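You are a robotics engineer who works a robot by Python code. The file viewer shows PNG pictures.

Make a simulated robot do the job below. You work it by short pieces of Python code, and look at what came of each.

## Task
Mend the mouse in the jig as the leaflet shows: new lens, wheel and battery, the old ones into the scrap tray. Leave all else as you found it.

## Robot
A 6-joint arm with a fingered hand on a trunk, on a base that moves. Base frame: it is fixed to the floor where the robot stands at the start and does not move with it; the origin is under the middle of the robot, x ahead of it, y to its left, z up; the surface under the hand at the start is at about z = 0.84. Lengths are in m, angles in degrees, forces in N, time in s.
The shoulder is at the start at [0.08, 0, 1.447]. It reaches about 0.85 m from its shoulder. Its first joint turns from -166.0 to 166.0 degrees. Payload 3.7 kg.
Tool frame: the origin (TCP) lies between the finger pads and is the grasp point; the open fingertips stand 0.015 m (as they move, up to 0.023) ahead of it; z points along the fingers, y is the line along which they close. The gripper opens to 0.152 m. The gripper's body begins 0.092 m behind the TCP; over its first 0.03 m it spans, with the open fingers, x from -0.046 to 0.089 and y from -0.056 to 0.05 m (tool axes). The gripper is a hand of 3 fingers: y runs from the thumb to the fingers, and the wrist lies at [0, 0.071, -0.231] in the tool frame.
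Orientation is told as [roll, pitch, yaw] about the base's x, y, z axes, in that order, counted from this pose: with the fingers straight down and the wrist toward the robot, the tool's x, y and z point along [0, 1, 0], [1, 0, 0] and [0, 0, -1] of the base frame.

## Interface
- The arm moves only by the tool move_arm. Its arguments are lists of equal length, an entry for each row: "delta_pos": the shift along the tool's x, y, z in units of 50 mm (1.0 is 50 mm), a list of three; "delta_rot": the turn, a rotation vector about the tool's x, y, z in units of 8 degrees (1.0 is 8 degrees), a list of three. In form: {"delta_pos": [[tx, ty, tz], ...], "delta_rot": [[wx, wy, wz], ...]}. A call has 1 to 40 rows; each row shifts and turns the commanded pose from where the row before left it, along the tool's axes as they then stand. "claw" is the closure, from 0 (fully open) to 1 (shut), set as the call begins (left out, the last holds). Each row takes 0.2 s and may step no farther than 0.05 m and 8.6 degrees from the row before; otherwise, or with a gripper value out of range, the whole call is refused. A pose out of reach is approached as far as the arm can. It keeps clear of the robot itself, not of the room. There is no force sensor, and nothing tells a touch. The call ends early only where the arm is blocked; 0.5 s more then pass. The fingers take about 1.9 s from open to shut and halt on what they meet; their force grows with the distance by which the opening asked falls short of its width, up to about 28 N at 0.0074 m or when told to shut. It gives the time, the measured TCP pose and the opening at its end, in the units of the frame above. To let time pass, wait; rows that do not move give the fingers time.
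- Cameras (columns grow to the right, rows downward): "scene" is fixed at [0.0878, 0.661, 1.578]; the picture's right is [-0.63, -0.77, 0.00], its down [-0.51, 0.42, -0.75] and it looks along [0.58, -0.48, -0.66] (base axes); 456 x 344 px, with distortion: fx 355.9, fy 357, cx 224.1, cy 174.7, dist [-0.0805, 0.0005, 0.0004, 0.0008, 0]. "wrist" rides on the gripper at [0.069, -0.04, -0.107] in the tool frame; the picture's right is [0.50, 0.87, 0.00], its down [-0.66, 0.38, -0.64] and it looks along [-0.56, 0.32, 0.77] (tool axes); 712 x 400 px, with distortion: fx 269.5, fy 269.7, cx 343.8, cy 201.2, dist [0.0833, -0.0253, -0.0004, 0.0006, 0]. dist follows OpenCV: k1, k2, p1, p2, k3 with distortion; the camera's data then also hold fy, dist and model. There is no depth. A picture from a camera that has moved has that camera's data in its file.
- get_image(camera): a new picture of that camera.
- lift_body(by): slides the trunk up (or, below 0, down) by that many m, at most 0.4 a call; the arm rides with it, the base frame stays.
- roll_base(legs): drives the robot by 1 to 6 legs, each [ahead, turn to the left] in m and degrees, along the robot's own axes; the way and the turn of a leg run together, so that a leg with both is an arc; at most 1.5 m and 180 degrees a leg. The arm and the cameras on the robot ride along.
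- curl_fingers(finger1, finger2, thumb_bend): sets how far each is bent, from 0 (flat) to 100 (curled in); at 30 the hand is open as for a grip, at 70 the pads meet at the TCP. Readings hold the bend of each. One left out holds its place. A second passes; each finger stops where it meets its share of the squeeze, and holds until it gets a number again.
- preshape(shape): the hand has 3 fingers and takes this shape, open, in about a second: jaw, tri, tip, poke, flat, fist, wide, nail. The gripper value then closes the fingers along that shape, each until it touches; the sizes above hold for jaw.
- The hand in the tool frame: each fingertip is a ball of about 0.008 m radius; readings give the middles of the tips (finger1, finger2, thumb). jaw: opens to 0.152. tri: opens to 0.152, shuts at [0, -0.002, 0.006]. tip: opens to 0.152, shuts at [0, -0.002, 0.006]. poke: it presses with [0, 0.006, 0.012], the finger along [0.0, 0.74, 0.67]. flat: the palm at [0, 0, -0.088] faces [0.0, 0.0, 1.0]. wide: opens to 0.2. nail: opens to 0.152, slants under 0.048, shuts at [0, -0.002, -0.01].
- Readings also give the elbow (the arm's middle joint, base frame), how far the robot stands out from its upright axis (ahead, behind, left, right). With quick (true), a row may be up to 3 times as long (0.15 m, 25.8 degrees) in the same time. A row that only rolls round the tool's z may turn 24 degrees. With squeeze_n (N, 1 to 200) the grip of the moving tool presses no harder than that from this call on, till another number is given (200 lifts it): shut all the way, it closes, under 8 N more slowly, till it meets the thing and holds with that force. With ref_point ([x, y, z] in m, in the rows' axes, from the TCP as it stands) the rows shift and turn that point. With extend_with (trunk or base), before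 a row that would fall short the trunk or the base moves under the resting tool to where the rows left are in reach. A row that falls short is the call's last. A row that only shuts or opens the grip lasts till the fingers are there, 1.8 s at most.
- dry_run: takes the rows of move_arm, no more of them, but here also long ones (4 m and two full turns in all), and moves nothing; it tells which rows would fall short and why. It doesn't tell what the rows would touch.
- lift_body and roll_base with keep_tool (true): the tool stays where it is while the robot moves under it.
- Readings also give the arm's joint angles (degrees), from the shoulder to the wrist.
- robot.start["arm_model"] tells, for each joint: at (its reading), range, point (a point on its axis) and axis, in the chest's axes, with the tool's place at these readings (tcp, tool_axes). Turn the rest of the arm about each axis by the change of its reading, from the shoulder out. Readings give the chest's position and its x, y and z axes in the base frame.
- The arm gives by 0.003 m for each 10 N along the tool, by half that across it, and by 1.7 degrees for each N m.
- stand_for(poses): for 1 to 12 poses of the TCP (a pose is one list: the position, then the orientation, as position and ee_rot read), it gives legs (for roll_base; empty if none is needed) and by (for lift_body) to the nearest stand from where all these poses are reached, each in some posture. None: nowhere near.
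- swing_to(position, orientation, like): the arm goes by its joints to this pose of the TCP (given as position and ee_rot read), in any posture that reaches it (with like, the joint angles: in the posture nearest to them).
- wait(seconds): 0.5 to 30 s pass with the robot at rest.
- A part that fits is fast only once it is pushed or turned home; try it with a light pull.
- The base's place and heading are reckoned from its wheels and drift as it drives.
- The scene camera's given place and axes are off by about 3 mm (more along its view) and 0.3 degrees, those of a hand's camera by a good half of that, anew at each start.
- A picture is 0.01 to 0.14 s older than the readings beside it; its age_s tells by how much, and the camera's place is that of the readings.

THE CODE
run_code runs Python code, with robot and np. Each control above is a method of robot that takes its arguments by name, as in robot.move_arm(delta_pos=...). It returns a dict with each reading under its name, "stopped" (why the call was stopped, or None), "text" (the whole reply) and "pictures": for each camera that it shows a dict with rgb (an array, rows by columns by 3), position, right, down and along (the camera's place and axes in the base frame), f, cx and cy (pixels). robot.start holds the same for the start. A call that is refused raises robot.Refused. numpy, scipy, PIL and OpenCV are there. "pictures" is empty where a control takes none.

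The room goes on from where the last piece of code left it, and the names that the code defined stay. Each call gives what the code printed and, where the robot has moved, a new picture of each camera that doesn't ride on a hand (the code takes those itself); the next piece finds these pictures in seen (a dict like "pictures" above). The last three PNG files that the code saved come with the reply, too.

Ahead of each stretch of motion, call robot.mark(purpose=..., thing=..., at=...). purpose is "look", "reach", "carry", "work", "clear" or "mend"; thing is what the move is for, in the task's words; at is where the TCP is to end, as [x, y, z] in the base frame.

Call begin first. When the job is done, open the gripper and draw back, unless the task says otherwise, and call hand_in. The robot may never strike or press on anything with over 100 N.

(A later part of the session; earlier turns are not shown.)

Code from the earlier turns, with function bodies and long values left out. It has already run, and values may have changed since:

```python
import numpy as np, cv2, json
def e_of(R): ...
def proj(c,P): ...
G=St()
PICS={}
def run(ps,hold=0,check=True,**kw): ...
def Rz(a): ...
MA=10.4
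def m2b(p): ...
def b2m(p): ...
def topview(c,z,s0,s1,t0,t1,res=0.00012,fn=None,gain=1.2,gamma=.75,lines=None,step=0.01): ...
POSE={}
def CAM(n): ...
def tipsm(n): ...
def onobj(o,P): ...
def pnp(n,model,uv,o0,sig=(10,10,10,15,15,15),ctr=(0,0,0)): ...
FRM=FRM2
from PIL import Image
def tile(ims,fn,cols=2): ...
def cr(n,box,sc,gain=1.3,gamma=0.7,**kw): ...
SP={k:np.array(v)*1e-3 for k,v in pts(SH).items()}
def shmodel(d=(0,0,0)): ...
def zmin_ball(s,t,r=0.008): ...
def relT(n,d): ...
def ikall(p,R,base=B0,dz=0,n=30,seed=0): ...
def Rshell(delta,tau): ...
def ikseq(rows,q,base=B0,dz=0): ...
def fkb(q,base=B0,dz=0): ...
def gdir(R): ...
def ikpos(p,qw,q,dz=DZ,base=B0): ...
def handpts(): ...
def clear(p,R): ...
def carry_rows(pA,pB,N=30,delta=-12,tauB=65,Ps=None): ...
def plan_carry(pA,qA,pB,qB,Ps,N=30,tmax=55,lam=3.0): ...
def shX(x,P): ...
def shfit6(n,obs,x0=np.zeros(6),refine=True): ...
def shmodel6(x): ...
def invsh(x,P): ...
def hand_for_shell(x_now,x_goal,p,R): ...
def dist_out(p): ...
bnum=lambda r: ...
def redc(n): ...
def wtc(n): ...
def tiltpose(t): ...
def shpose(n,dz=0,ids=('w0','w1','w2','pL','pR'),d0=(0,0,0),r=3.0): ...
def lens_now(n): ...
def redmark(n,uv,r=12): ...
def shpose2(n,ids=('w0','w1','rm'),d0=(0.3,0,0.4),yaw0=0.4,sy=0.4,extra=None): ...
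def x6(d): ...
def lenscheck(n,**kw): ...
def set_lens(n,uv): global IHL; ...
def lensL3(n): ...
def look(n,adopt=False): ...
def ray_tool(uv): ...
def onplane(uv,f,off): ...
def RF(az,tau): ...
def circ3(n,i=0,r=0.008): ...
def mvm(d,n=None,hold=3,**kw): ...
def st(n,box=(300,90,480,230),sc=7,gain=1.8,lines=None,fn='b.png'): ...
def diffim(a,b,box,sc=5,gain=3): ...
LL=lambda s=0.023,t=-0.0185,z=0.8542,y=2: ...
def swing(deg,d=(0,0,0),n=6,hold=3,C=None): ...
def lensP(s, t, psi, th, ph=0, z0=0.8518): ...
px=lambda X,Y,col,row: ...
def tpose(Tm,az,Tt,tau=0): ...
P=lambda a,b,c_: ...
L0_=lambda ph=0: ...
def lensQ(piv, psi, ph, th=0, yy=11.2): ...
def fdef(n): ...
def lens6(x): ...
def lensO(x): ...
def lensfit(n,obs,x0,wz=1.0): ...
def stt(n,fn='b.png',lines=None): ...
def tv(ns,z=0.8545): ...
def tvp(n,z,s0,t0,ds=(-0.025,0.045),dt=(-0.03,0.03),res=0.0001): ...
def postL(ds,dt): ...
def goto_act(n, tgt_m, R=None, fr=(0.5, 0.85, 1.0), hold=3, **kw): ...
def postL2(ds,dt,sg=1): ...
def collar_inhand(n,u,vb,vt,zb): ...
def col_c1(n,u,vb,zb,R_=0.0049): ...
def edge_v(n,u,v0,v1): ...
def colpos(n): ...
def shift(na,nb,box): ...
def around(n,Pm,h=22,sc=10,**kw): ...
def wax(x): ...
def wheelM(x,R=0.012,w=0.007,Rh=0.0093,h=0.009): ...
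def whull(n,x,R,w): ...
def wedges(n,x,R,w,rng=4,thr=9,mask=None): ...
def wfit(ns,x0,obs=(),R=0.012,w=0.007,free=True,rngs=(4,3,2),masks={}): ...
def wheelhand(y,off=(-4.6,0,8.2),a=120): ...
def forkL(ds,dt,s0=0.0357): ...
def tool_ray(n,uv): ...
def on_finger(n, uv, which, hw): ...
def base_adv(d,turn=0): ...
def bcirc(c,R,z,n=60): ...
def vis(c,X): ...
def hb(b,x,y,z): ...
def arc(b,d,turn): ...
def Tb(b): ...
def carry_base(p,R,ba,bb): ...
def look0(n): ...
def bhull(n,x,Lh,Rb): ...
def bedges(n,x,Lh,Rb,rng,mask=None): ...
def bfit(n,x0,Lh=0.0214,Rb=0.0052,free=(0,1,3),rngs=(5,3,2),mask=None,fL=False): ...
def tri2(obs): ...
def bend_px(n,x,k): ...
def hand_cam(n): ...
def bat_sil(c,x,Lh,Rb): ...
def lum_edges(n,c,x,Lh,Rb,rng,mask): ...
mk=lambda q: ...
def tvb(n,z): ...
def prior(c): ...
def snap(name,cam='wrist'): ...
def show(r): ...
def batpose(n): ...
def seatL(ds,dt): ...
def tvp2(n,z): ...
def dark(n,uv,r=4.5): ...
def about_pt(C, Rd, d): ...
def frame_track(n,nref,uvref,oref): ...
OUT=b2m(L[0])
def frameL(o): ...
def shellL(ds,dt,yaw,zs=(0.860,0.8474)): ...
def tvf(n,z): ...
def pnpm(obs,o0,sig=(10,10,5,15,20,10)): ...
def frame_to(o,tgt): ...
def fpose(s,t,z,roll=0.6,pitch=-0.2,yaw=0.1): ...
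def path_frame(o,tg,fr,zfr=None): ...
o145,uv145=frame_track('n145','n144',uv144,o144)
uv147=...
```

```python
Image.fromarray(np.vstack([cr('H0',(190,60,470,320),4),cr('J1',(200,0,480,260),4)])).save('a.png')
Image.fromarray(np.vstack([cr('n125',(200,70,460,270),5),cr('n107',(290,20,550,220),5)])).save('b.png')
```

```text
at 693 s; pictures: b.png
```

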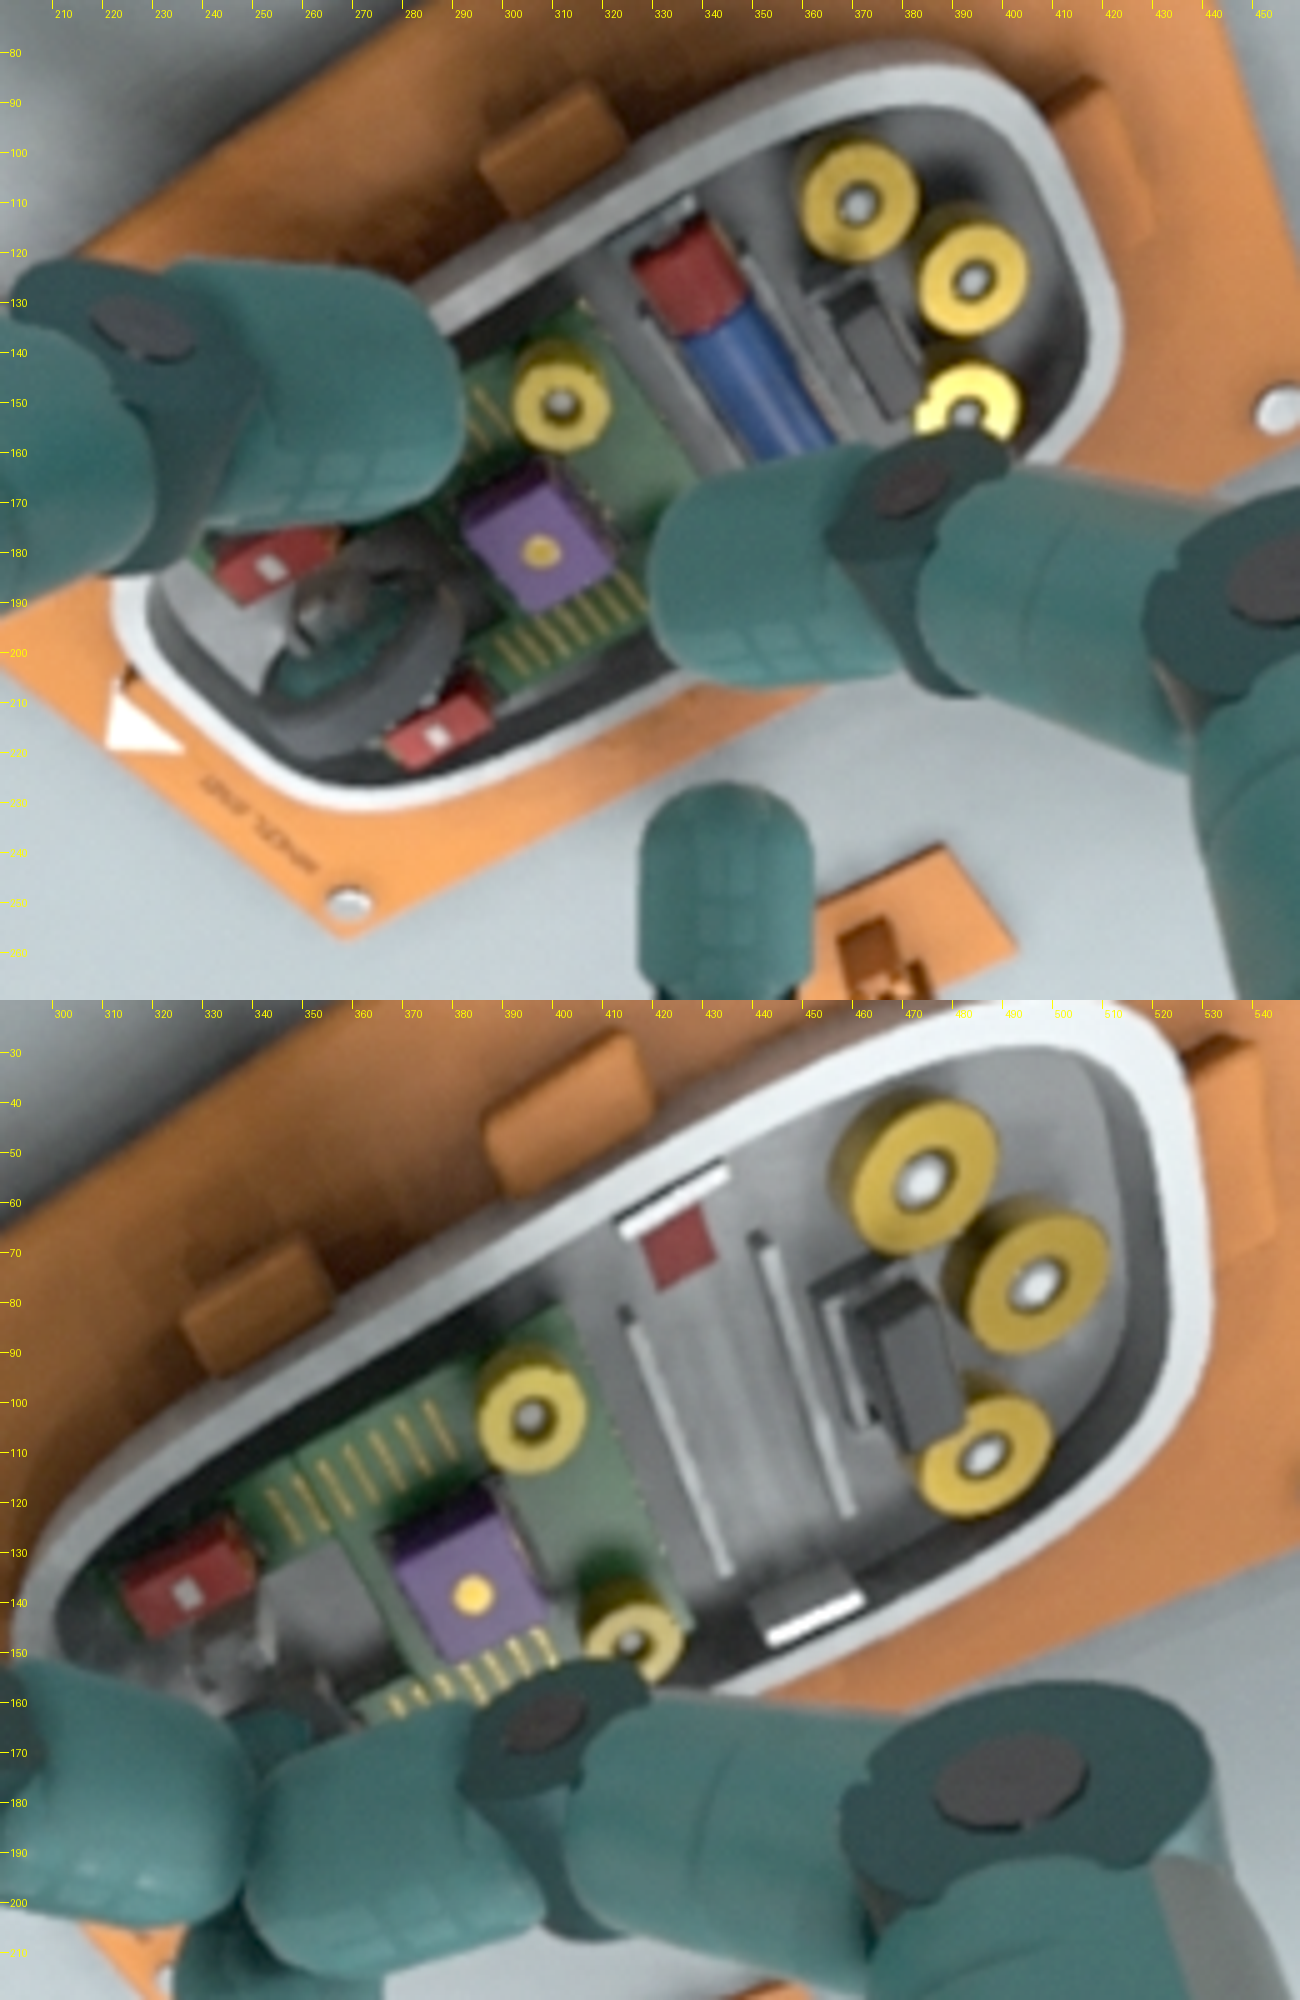

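```python
tile([cr('H0',(220,40,480,280),4),cr('J1',(240,0,500,240),4)],'a.png',cols=1)
tile([cr('F8',(200,70,460,270),5),cr('H5',(280,0,520,200),5)],'b.png',cols=1)
```

```text
at 693 s; pictures: a.png, b.png
```

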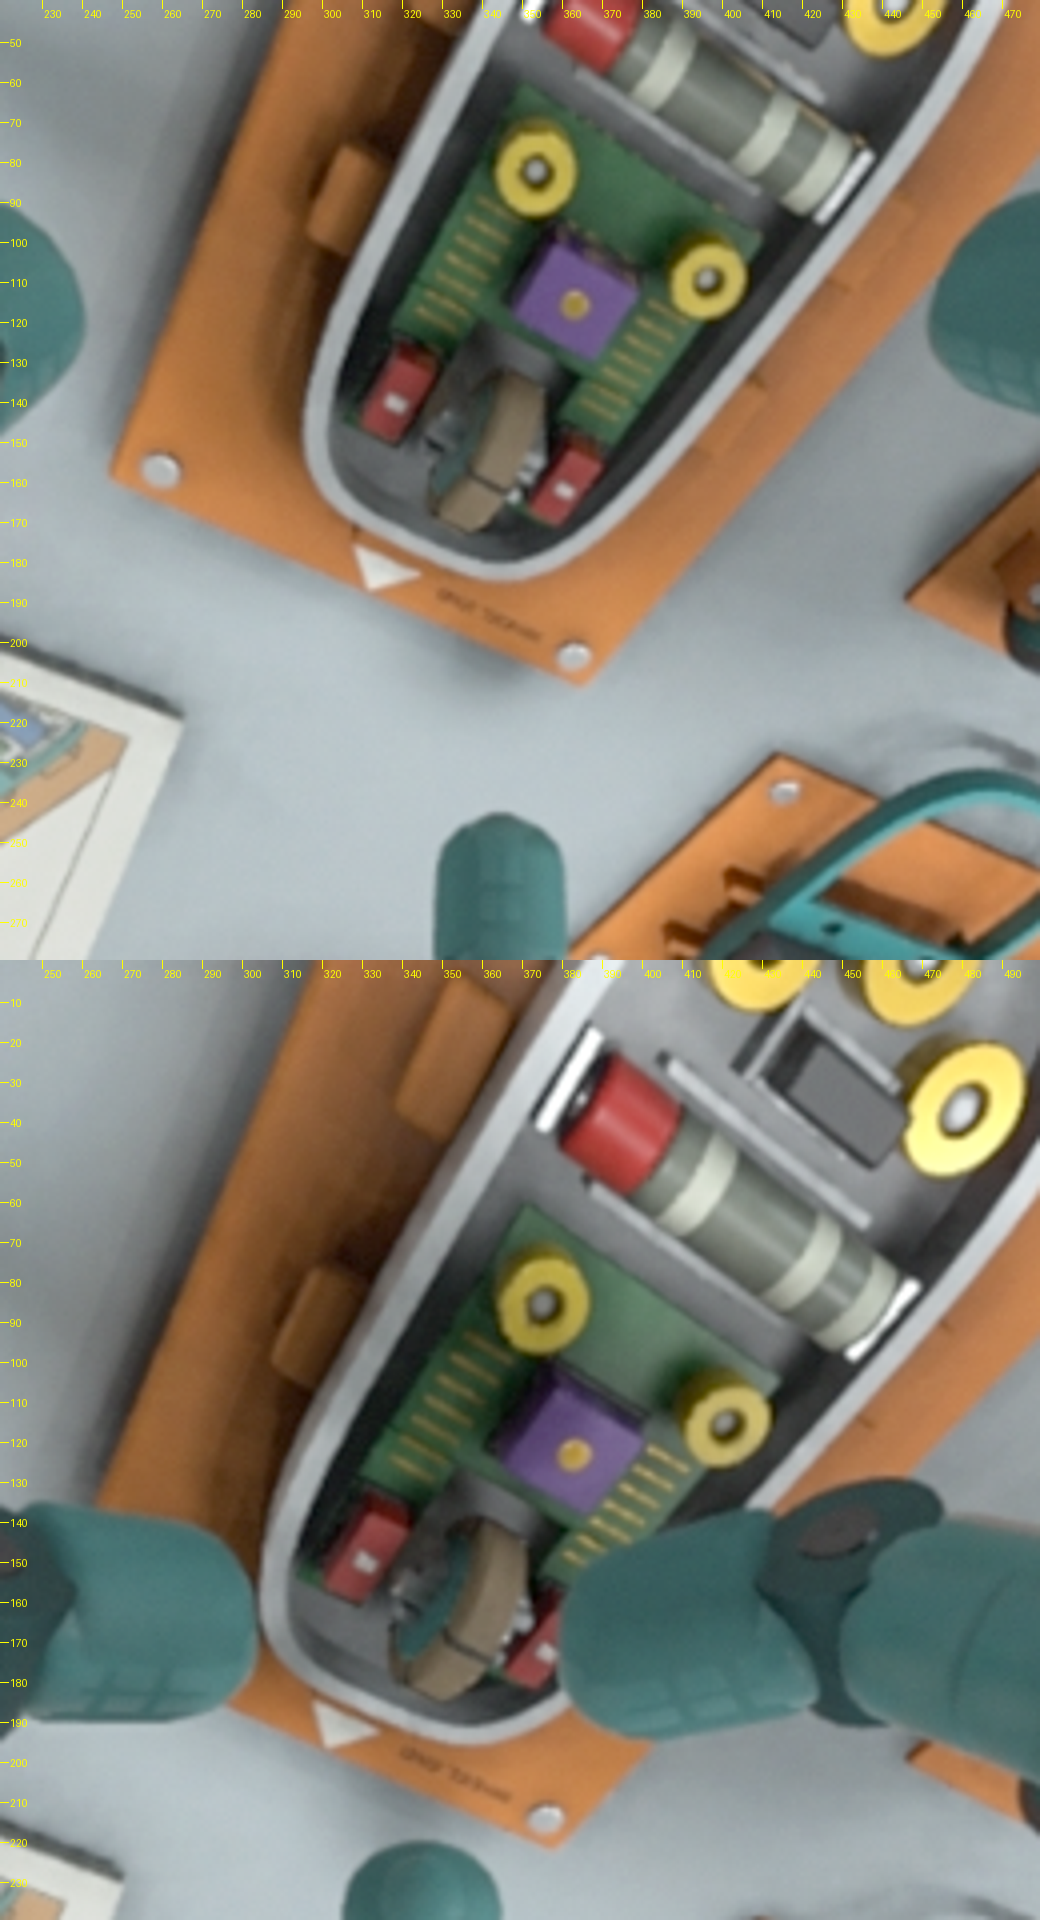

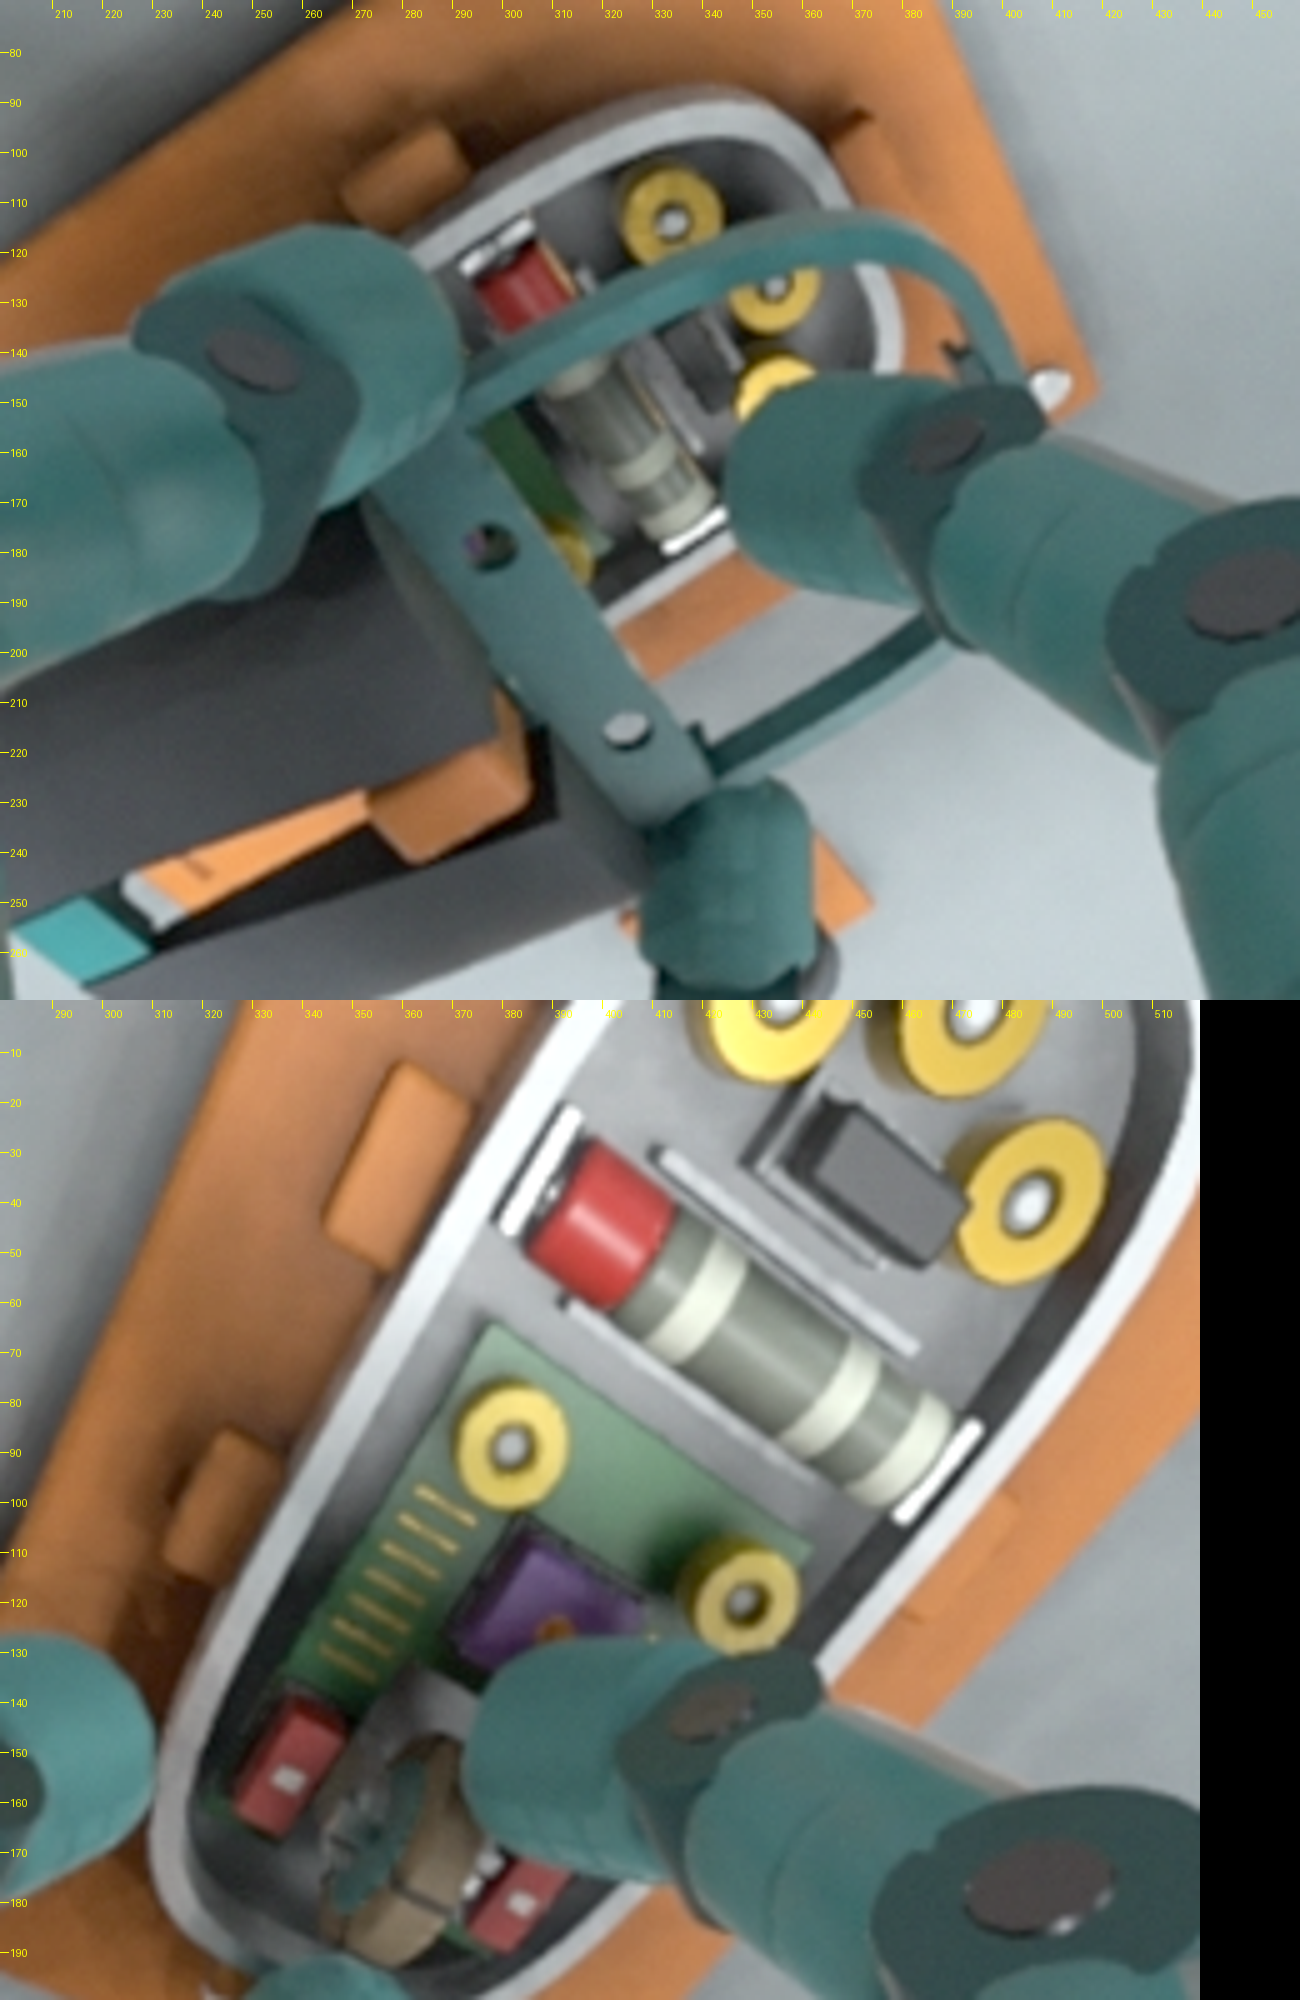

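```python
def circ(c,r,n=40): a=np.linspace(0,2*np.pi,n+1);return np.c_[c[0]+r*np.cos(a),c[1]+r*np.sin(a),np.full(n+1,c[2])]
for k in ['n%d'%i for i in range(85,129)]:
    if k in POSE:
        c=CAM(k);u=proj(c,[m2b([-0.0029,-0.0141,0.8622])])[0]
        print(k,(b2m(c['position'])*1e3).round(0),u.round(0),end=' | ')
```

```text
n85 [-83. -11. 994.] [240. 121.] | n86 [-137.   68.  963.] [144. 240.] | n87 [-139.   65.  949.] [134. 264.] | n88 [-140.   67.  948.] [129. 267.] | n89 [-81.  -3. 983.] [292. 157.] | n90 [-80.  -3. 971.] [288. 169.] | n91 [-80.  -3. 966.] [286. 175.] | n92 [-80.  -3. 963.] [284. 178.] | n93 [-80.  -3. 966.] [285. 176.] | n94 [-135.  130.  964.] [ 48. 243.] | n95 [-136.  130.  950.] [ 26. 268.] | n96 [-136.  130.  950.] [ 26. 268.] | n97 [-81.  -4. 983.] [344. 167.] | n98 [-82.  -6. 972.] [350. 181.] | n99 [-81.  -5. 969.] [348. 182.] | n100 [-81.  -5. 965.] [348. 187.] | n101 [-82.  -4. 967.] [347. 187.] | n102 [-83.  -5. 968.] [348. 186.] | n103 [-18.  48. 995.] [ 244. -234.] | n104 [-16.  47. 978.] [ 229. -265.] | n105 [-16.  47. 978.] [ 232. -265.] | n106 [-17.  47. 987.] [ 239. -246.] | n107 [ -7. -69. 993.] [395. 104.] | n108 [ -8. -69. 983.] [395. 112.] | n109 [ -8. -70. 978.] [396. 119.] | n110 [ -8. -69. 976.] [398. 120.] | n111 [ -9. -70. 976.] [397. 122.] | n112 [  69.  315. 1030.] [344. 266.] | n113 [ 213.  268. 1032.] [272. 559.] | n114 [303. 337. 964.] [238. 595.] | n115 [319. 333. 946.] [201. 563.] | n116 [318. 333. 940.] [205. 554.] | n117 [318. 333. 938.] [205. 551.] | n118 [311. 331. 955.] [200. 579.] | n119 [ 227.  245. 1019.] [253. 519.] | n120 [-53. -67. 989.] [309. 153.] | n121 [-50. -71. 974.] [310. 175.] | n122 [-51. -72. 971.] [309. 181.] | n123 [-52. -71. 972.] [307. 179.] | n124 [-52. -71. 972.] [307. 179.] | n125 [-40.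 -69. 997.] [311. 151.] | n126 [-40. -69. 997.] [311. 151.] | n127 [-38. -70. 985.] [317. 161.] | n128 [ 76.  78. 996.] [ 355. 3137.] |
at 693 s; pictures: none, as the robot has not moved
```

```python
for k in [k for k in PICS if k[0] in 'KNPQ' and k in POSE]:
    c=CAM(k);u=proj(c,[m2b([-0.0029,-0.0141,0.8622])])[0]
    print(k,(b2m(c['position'])*1e3).round(0),u.round(0),end=' | ')
def colview(k,tt=-0.0141,sc=14,h=20):
    ds=np.zeros(3)
    L_=[(m2b(circ([-0.0029,tt,0.8622],0.0045)),'red'),(m2b(circ([-0.0029,tt,0.8622],0.0012)),'red')]
    return around(k,[-0.0029,tt,0.860],h,sc,lines=L_,gain=1.6)
tile([colview(k) for k in ['H0','J1','K0','n107','n125','n127','n102','n111','n110']],'a.png',cols=3)
```

```text
K0 [ -52.  -21. 1007.] [321. 135.] | K1 [ -52.  -21. 1007.] [321. 135.] | K2 [ -52.  -21. 1007.] [321. 135.] | K3 [ -50.  -22. 1003.] [322. 136.] | K4 [-52. -20. 996.] [318. 140.] | K5 [-51. -20. 993.] [317. 141.] | K6 [-47. -42. 989.] [314. 141.] | K7 [-49. -23. 994.] [323. 140.] | K8 [-50. -23. 993.] [318. 139.] | K9 [-41. -53. 989.] [316. 138.] | K10 [-41. -54. 990.] [318. 139.] | K11 [-56. -16. 992.] [318. 142.] | K12 [-57. -16. 992.] [318. 142.] | K13 [-57. -16. 999.] [321. 139.] | K14 [-57. -16. 999.] [321. 139.] | K15 [-57. -16. 992.] [318. 143.] | K16 [-57. -16. 999.] [321. 139.] | K17 [-112.   55.  980.] [130. 121.] | N0 [-97. 236. 982.] [-472688. -551534.] | N1 [-116.  163.  968.] [667606. 478762.] | N2 [-115.  161.  947.] [7.1800e+08 4.8803e+08] | N3 [-115.  162.  946.] [2.8716e+09 1.9466e+09] | N4 [-115.  162.  946.] [3.0495e+09 2.0674e+09] | N5 [-115.  162.  959.] [5982217. 4315120.] | N6 [-115.  162.  946.] [1.9082e+09 1.2940e+09] | N7 [-115.  162.  946.] [1.7528e+09 1.1883e+09] | P0 [-81.  -3. 979.] [291. 164.] | P1 [-81.  -3. 980.] [291. 164.]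 | P2 [-80.  -4. 967.] [287. 176.] | P3 [-80.  -4. 966.] [286. 175.] | P4 [-80.  -3. 970.] [287. 170.] | P5 [-80.  -3. 966.] [285. 175.] | P6 [-74. -18. 966.] [289. 165.] | P7 [-71. -26. 971.] [293. 155.] | P8 [-56. -50. 967.] [296. 157.] | P9 [-50. -58. 965.] [296. 159.] | P10 [-70. -29. 972.] [293. 153.] | P11 [-80.  -3. 974.] [289. 167.] | P12 [-138.   67.  956.] [137. 254.] | P13 [-138.   67.  951.] [131. 260.] | Q0 [-72.  22. 981.] [344. 169.] | Q1 [-73.  21. 967.] [347. 186.] | Q2 [-74.  22. 968.] [345. 186.] | Q3 [-55.  50. 964.] [347. 183.] | Q4 [-73.  19. 964.] [347. 188.] | Q5 [-74.  20. 965.] [345. 188.] | Q6 [-57.  48. 965.] [345. 185.] | Q7 [-81.  -5. 973.] [346. 180.] | Q8 [-133.  122.  950.] [-13. 241.] | Q9 [-133.  122.  950.] [-14. 242.] |
at 693 s; pictures: a.png
```

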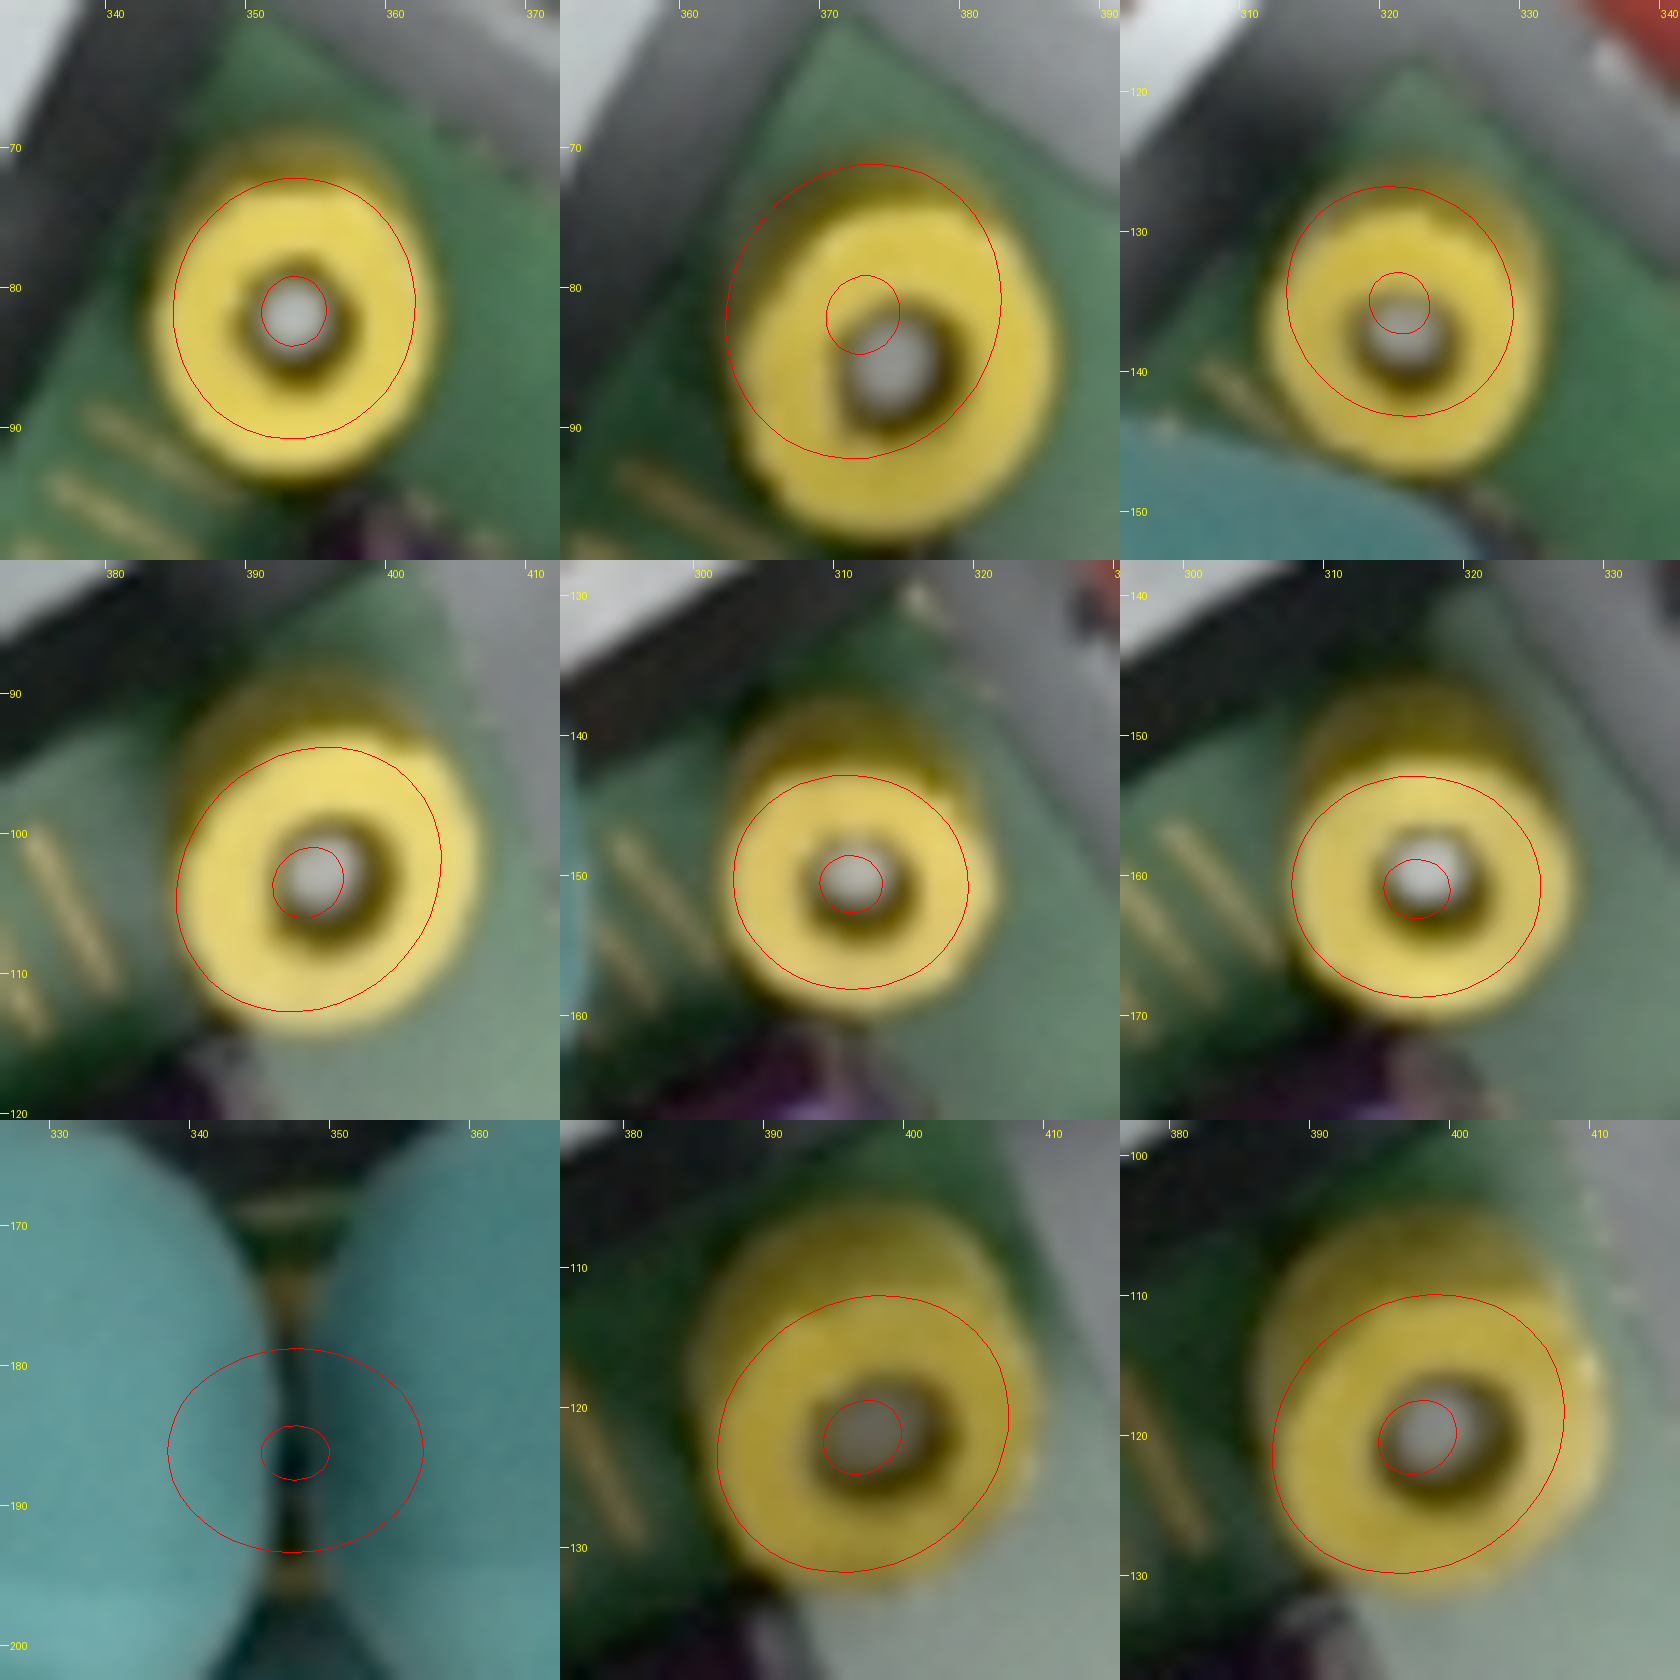

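```python
def tv2(n,z,d=(0,0,0),gain=1.8):
    return np.array(topview(CAM(n),z,-0.066+d[0]*1e-3,0.066+d[0]*1e-3,-0.038+d[1]*1e-3,0.038+d[1]*1e-3,res=0.00013,gain=gain,step=0.01))
for k in ['F0','F1','F2','F6','n134','n135','n144','n145','n146','n147']:
    try: shpose2(k,ids=('w0','w1','w2') if k in('F0','n146','n147') else ('w0','w1'),d0=(0,0,0),yaw0=0,sy=0.5)
    except Exception as e: print(k,e)
tile([tv2('F0',0.8667),tv2('F1',0.8667),tv2('n147',0.8682)],'a.png',cols=3)
```

```text
F0 shell [ 0.18  0.43 -0.39] res [[-0.4, 0.1], [0.0, -0.1], [0.3, 0.1]]
F1 shell [ 0.36  0.43 -0.15] res [[-0.1, 0.0], [0.2, -0.0]]
F2 shell [ 0.05  0.54 -0.14] res [[0.5, 0.5], [-0.7, -1.6]]
F6 shell [ 0.18 -0.49 -0.46] res [[-0.1, 0.3], [0.1, -0.4]]
n134 shell [-0.23 -0.96 -0.54] res [[-0.7, 0.1], [2.5, -0.1]]
n135 shell [-0.71 -0.85  0.2 ] res [[-0.2, -0.5], [0.2, 2.0]]
n144 shell [ 0.18 -0.9  -0.47] res [[-0.3, 0.1], [0.4, -0.1]]
n145 shell [-0.51 -0.53 -0.16] res [[-0.1, 0.1], [0.1, -0.1]]
n146 shell [-0.44 -0.49 -0.11] res [[-0.2, -0.0], [0.2, -0.1], [-0.0, 0.1]]
n147 shell [-0.13 -0.57 -0.06] res [[-0.1, 0.0], [0.1, 0.1], [-0.1, -0.1]]
at 693 s; pictures: a.png
```

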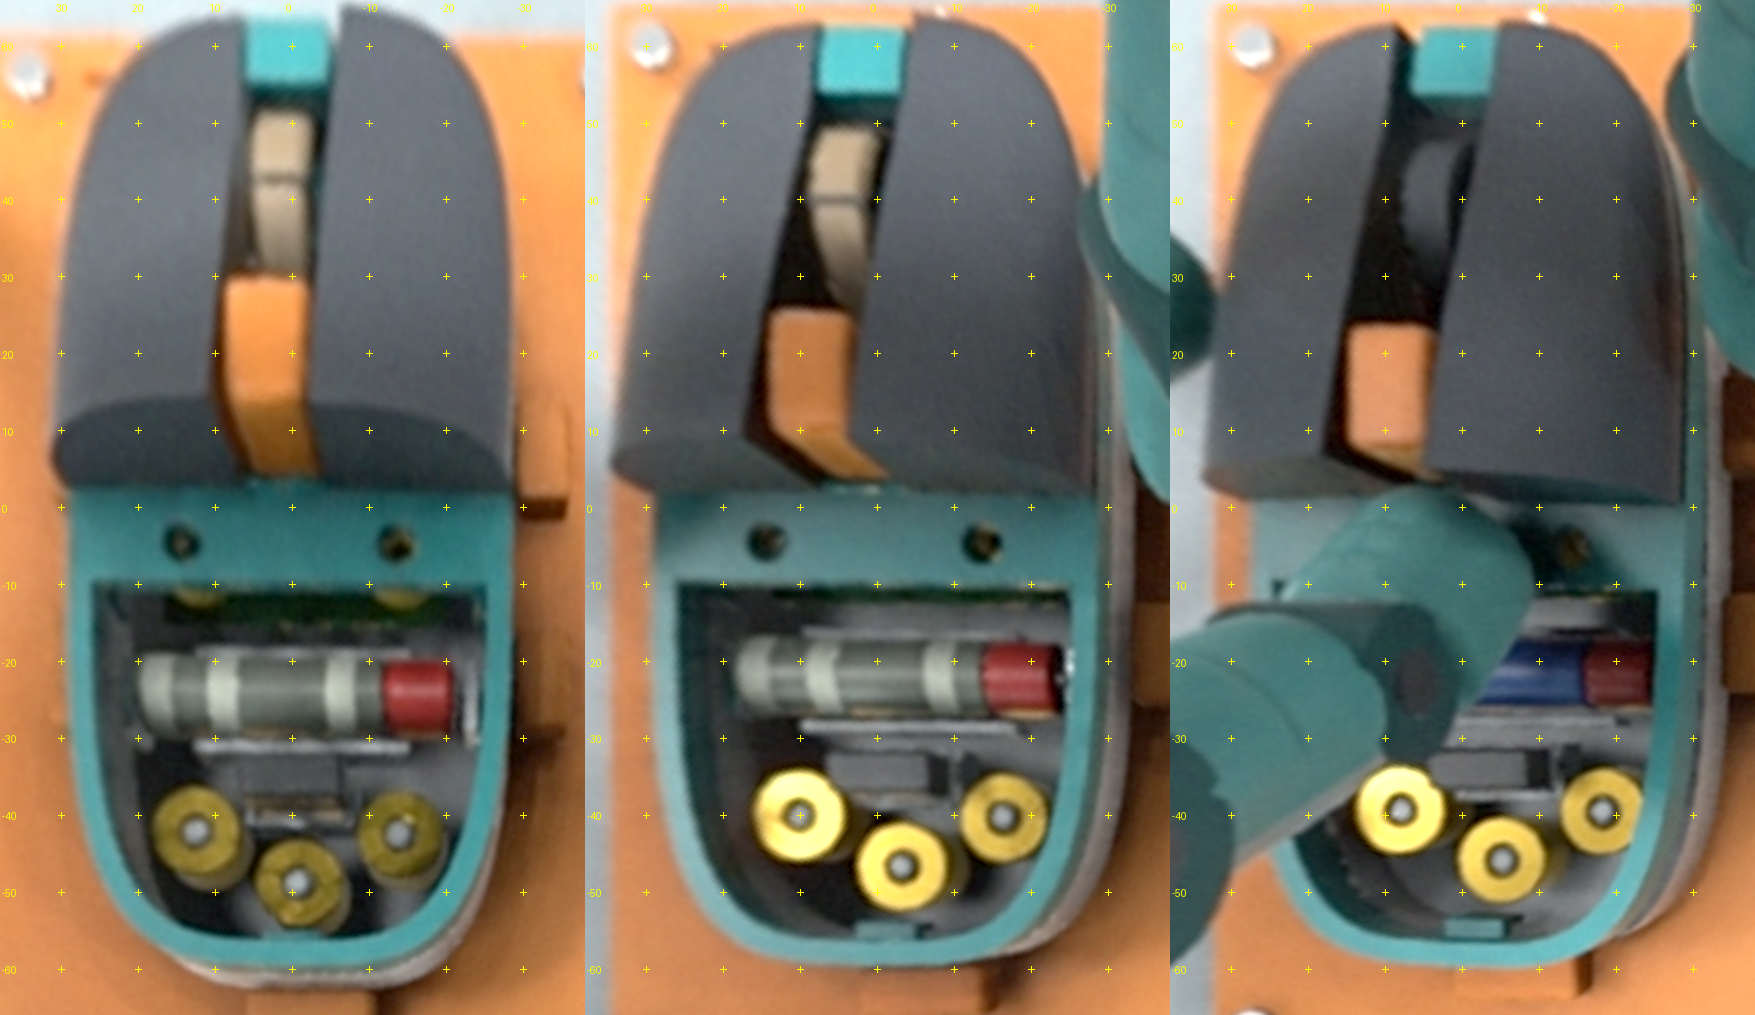

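```python
robot.mark(purpose='reach',thing='buttons',at=[float(x) for x in P(0,0,27)])
r=run([(P(0,0,4),G.R),(P(0,0,9),G.R),(P(0,0,16),G.R),(P(0,0,23),G.R),(P(0,0,27),G.R)],hold=3)
look('n148')
print(tipsm('n148')*1e3)
d=shpose2('n148',ids=('w0','w1','w2'),d0=(-0.4,-0.6,-0.4),yaw0=-0.2,sy=0.5)
Image.fromarray(cr('n148',(220,70,450,260),6)).save('a.png')
tile([tv2('F1',0.8667),tv2('n148',0.8667),tv2('n146',0.8667)],'b.png',cols=3)
```

```text
t 694.3 m [  0.7  -2.3 905.4] rot [  4.1  -2.2 119.3] w 0.0367 q [66.2, -4.8, 0.0, 109.9, -16.6, -70.8, -160.1] chest 1.4487 stopped None
  err mm (s,t,z) [ 0.3  0.5 -1.1] deg [-0.1  -0.35 -0.08] tips r [ 9.4 44.7 46.7] z [7.  6.4 5.4] bend [69.0, 51.0, 49.0]
n148 {'jFL': array([ 0.3, -0.3]), 'jRL': array([ 0.2, -0.3]), 'r1': array([ 0.1, -0.1])}
 located n148 corr [ 0.2  0.1  0.1 -0.  -0.  -0.2] cost 0.3 mouse frame [ 0.0002 -0.0023  0.9056] rot [  4.07  -2.22 119.35] off G [-0.3  0.5 -0.9]
[[ -9.6254  -1.092  899.4076]
 [ 22.9916  35.8256 897.3209]
 [ 22.5422 -43.0079 898.4506]]
n148 shell [-0.29 -0.75 -0.36] res [[-0.1, -0.1], [0.1, 0.1], [0.1, -0.0]]
at 694 s; pictures: scene, a.png, b.png
```

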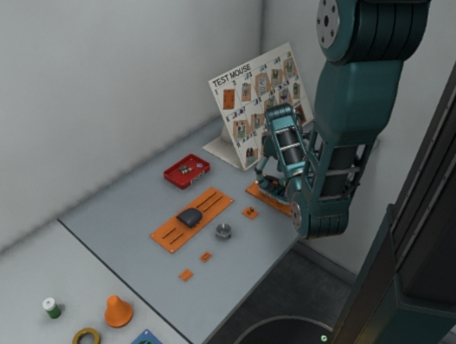

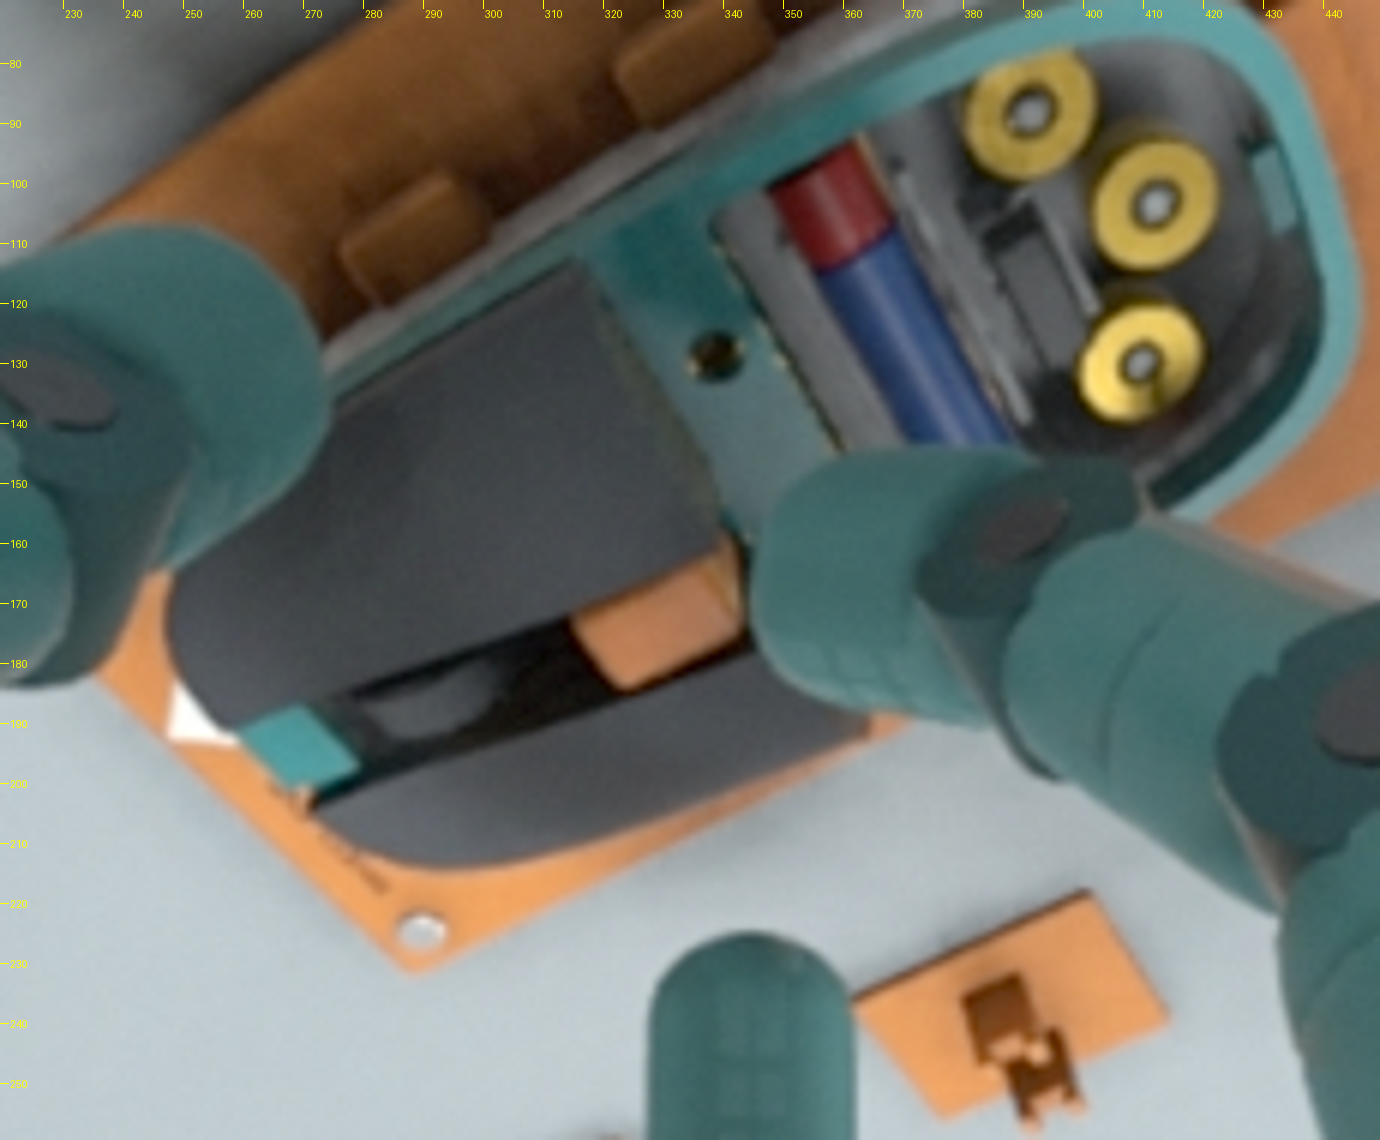

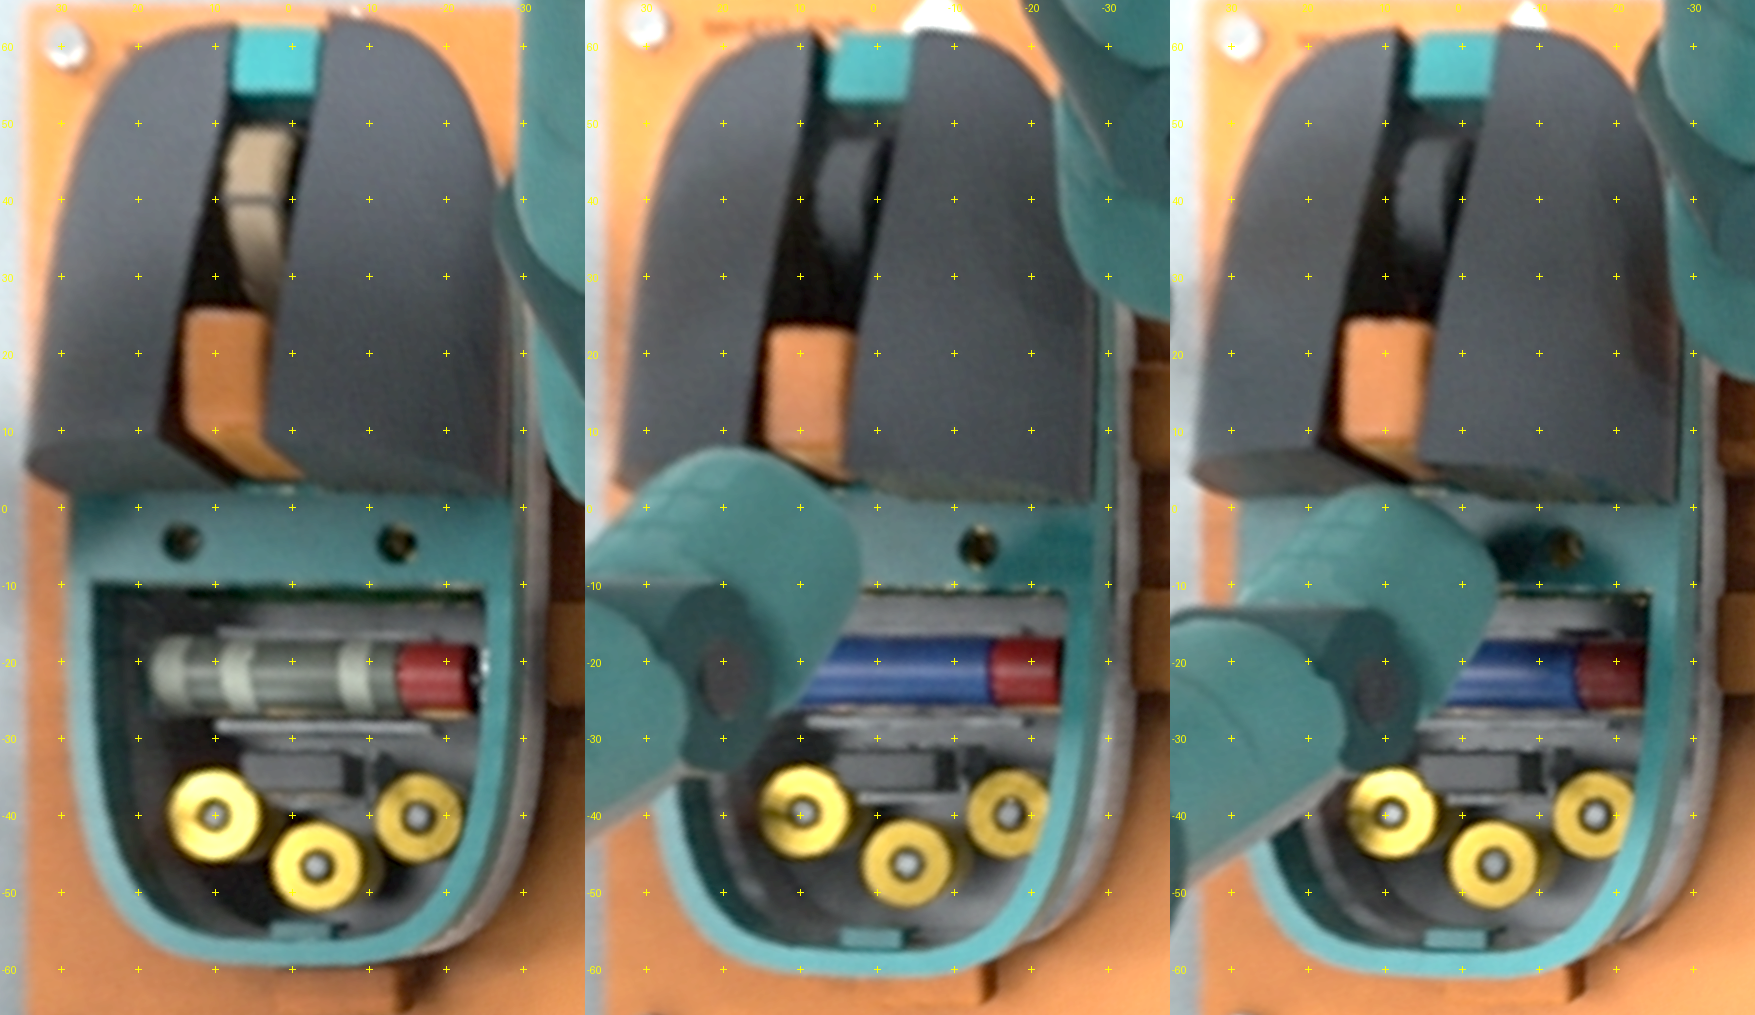

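```python
print(OUT.shape,OUT[:12]*1e3)
for k in ['F0','F1','F2','F6','n144','n145','n146','n147','n148']: print(k,(b2m(CAM(k)['position'])*1e3).round(1))
```

```text
(120, 3) [[ 58.5      0.3    860.    ]
 [ 58.4539   6.0162 860.    ]
 [ 58.3156   8.6948 860.    ]
 [ 58.085   10.8021 860.    ]
 [ 57.7618  12.5999 860.    ]
 [ 57.3458  14.1908 860.    ]
 [ 56.8364  15.6277 860.    ]
 [ 56.2332  16.9418 860.    ]
 [ 55.5354  18.1533 860.    ]
 [ 54.7422  19.276  860.    ]
 [ 53.8524  20.3197 860.    ]
 [ 52.8648  21.2918 860.    ]]
F0 [ -89.4  -27.3 1010.7]
F1 [ -49.1  -68.8 1004.1]
F2 [-37.1 -67.9 989.7]
F6 [-33.8 -71.3 989.1]
n144 [-43.8 -76.9 985.2]
n145 [-43.1 -76.9 984.7]
n146 [-32.  -67.9 995.4]
n147 [-30.8 -69.2 992.3]
n148 [ -30.8  -70.3 1014.1]
at 694 s; pictures: none, as the robot has not moved
```

```python
from scipy.ndimage import map_coordinates,gaussian_filter1d
def samp(n,X):
    uv=proj(CAM(n),X.reshape(-1,3));im=PICS[n]['rgb'].astype(float)
    return np.stack([map_coordinates(im[...,k],[uv[:,1],uv[:,0]],order=3,mode='nearest') for k in range(3)],-1).reshape(X.shape)
def sup(a,b,ang,n_=3.0):
    c,s=np.cos(ang),np.sin(ang);return np.c_[a*np.sign(c)*abs(c)**(2/n_),b*np.sign(s)*abs(s)**(2/n_)]
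# exponent of the outline
Xo=OUT[:,:2]-OUT[:,:2].mean(0);print(OUT.min(0),OUT.max(0))
for n_ in (2.6,2.8,3,3.2,3.4):print(n_,np.ptp((abs(Xo[:,0]/Xo[:,0].max())**n_+abs(Xo[:,1]/Xo[:,1].max())**n_)))
def strip(n,o,C,Nn,w=0.005,m=101):
    ds=np.linspace(-w,w,m);X=C[:,None,:]+ds[None,:,None]*Nn[:,None,:]
    return samp(n,onobj(o,X.reshape(-1,3)).reshape(X.shape))
# curve round the rear, mid-band
Xd=OUT[:,:2]-OUT[:,:2].mean(0)
from scipy.interpolate import splprep,splev
tck,u=splprep(np.vstack([Xd,Xd[:1]]).T,s=0,per=True);uu=np.linspace(0,1,601)[:-1]
CO=np.array(splev(uu,tck)).T;TT=np.array(splev(uu,tck,der=1)).T;TT/=np.linalg.norm(TT,axis=1)[:,None];NO=np.c_[TT[:,1],-TT[:,0]]
CO=np.c_[CO,np.zeros(600)];NO=np.c_[NO,np.zeros(600)]
oR=(m2b([0.0003,0.0004,0.8667]),Rz(MA))
ims=[np.clip(strip(k,oR,CO,NO,0.008,161).transpose(1,0,2)/255*1.6,0,1)**.75*255 for k in ['F0','F1','n145','n146','n147','n148']]
Image.fromarray(np.vstack(ims).astype('uint8')).resize((1800,int(161*6*1.5)),Image.BICUBIC).save('a.png')
```

```text
[-0.0605 -0.029   0.86  ] [0.0585 0.0296 0.86  ]
2.6 0.24122457624418592
2.8 0.1966323171880412
3 0.15425076478742683
3.2 0.11362979239522086
3.4 0.07659652194334399
at 694 s; pictures: a.png
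```

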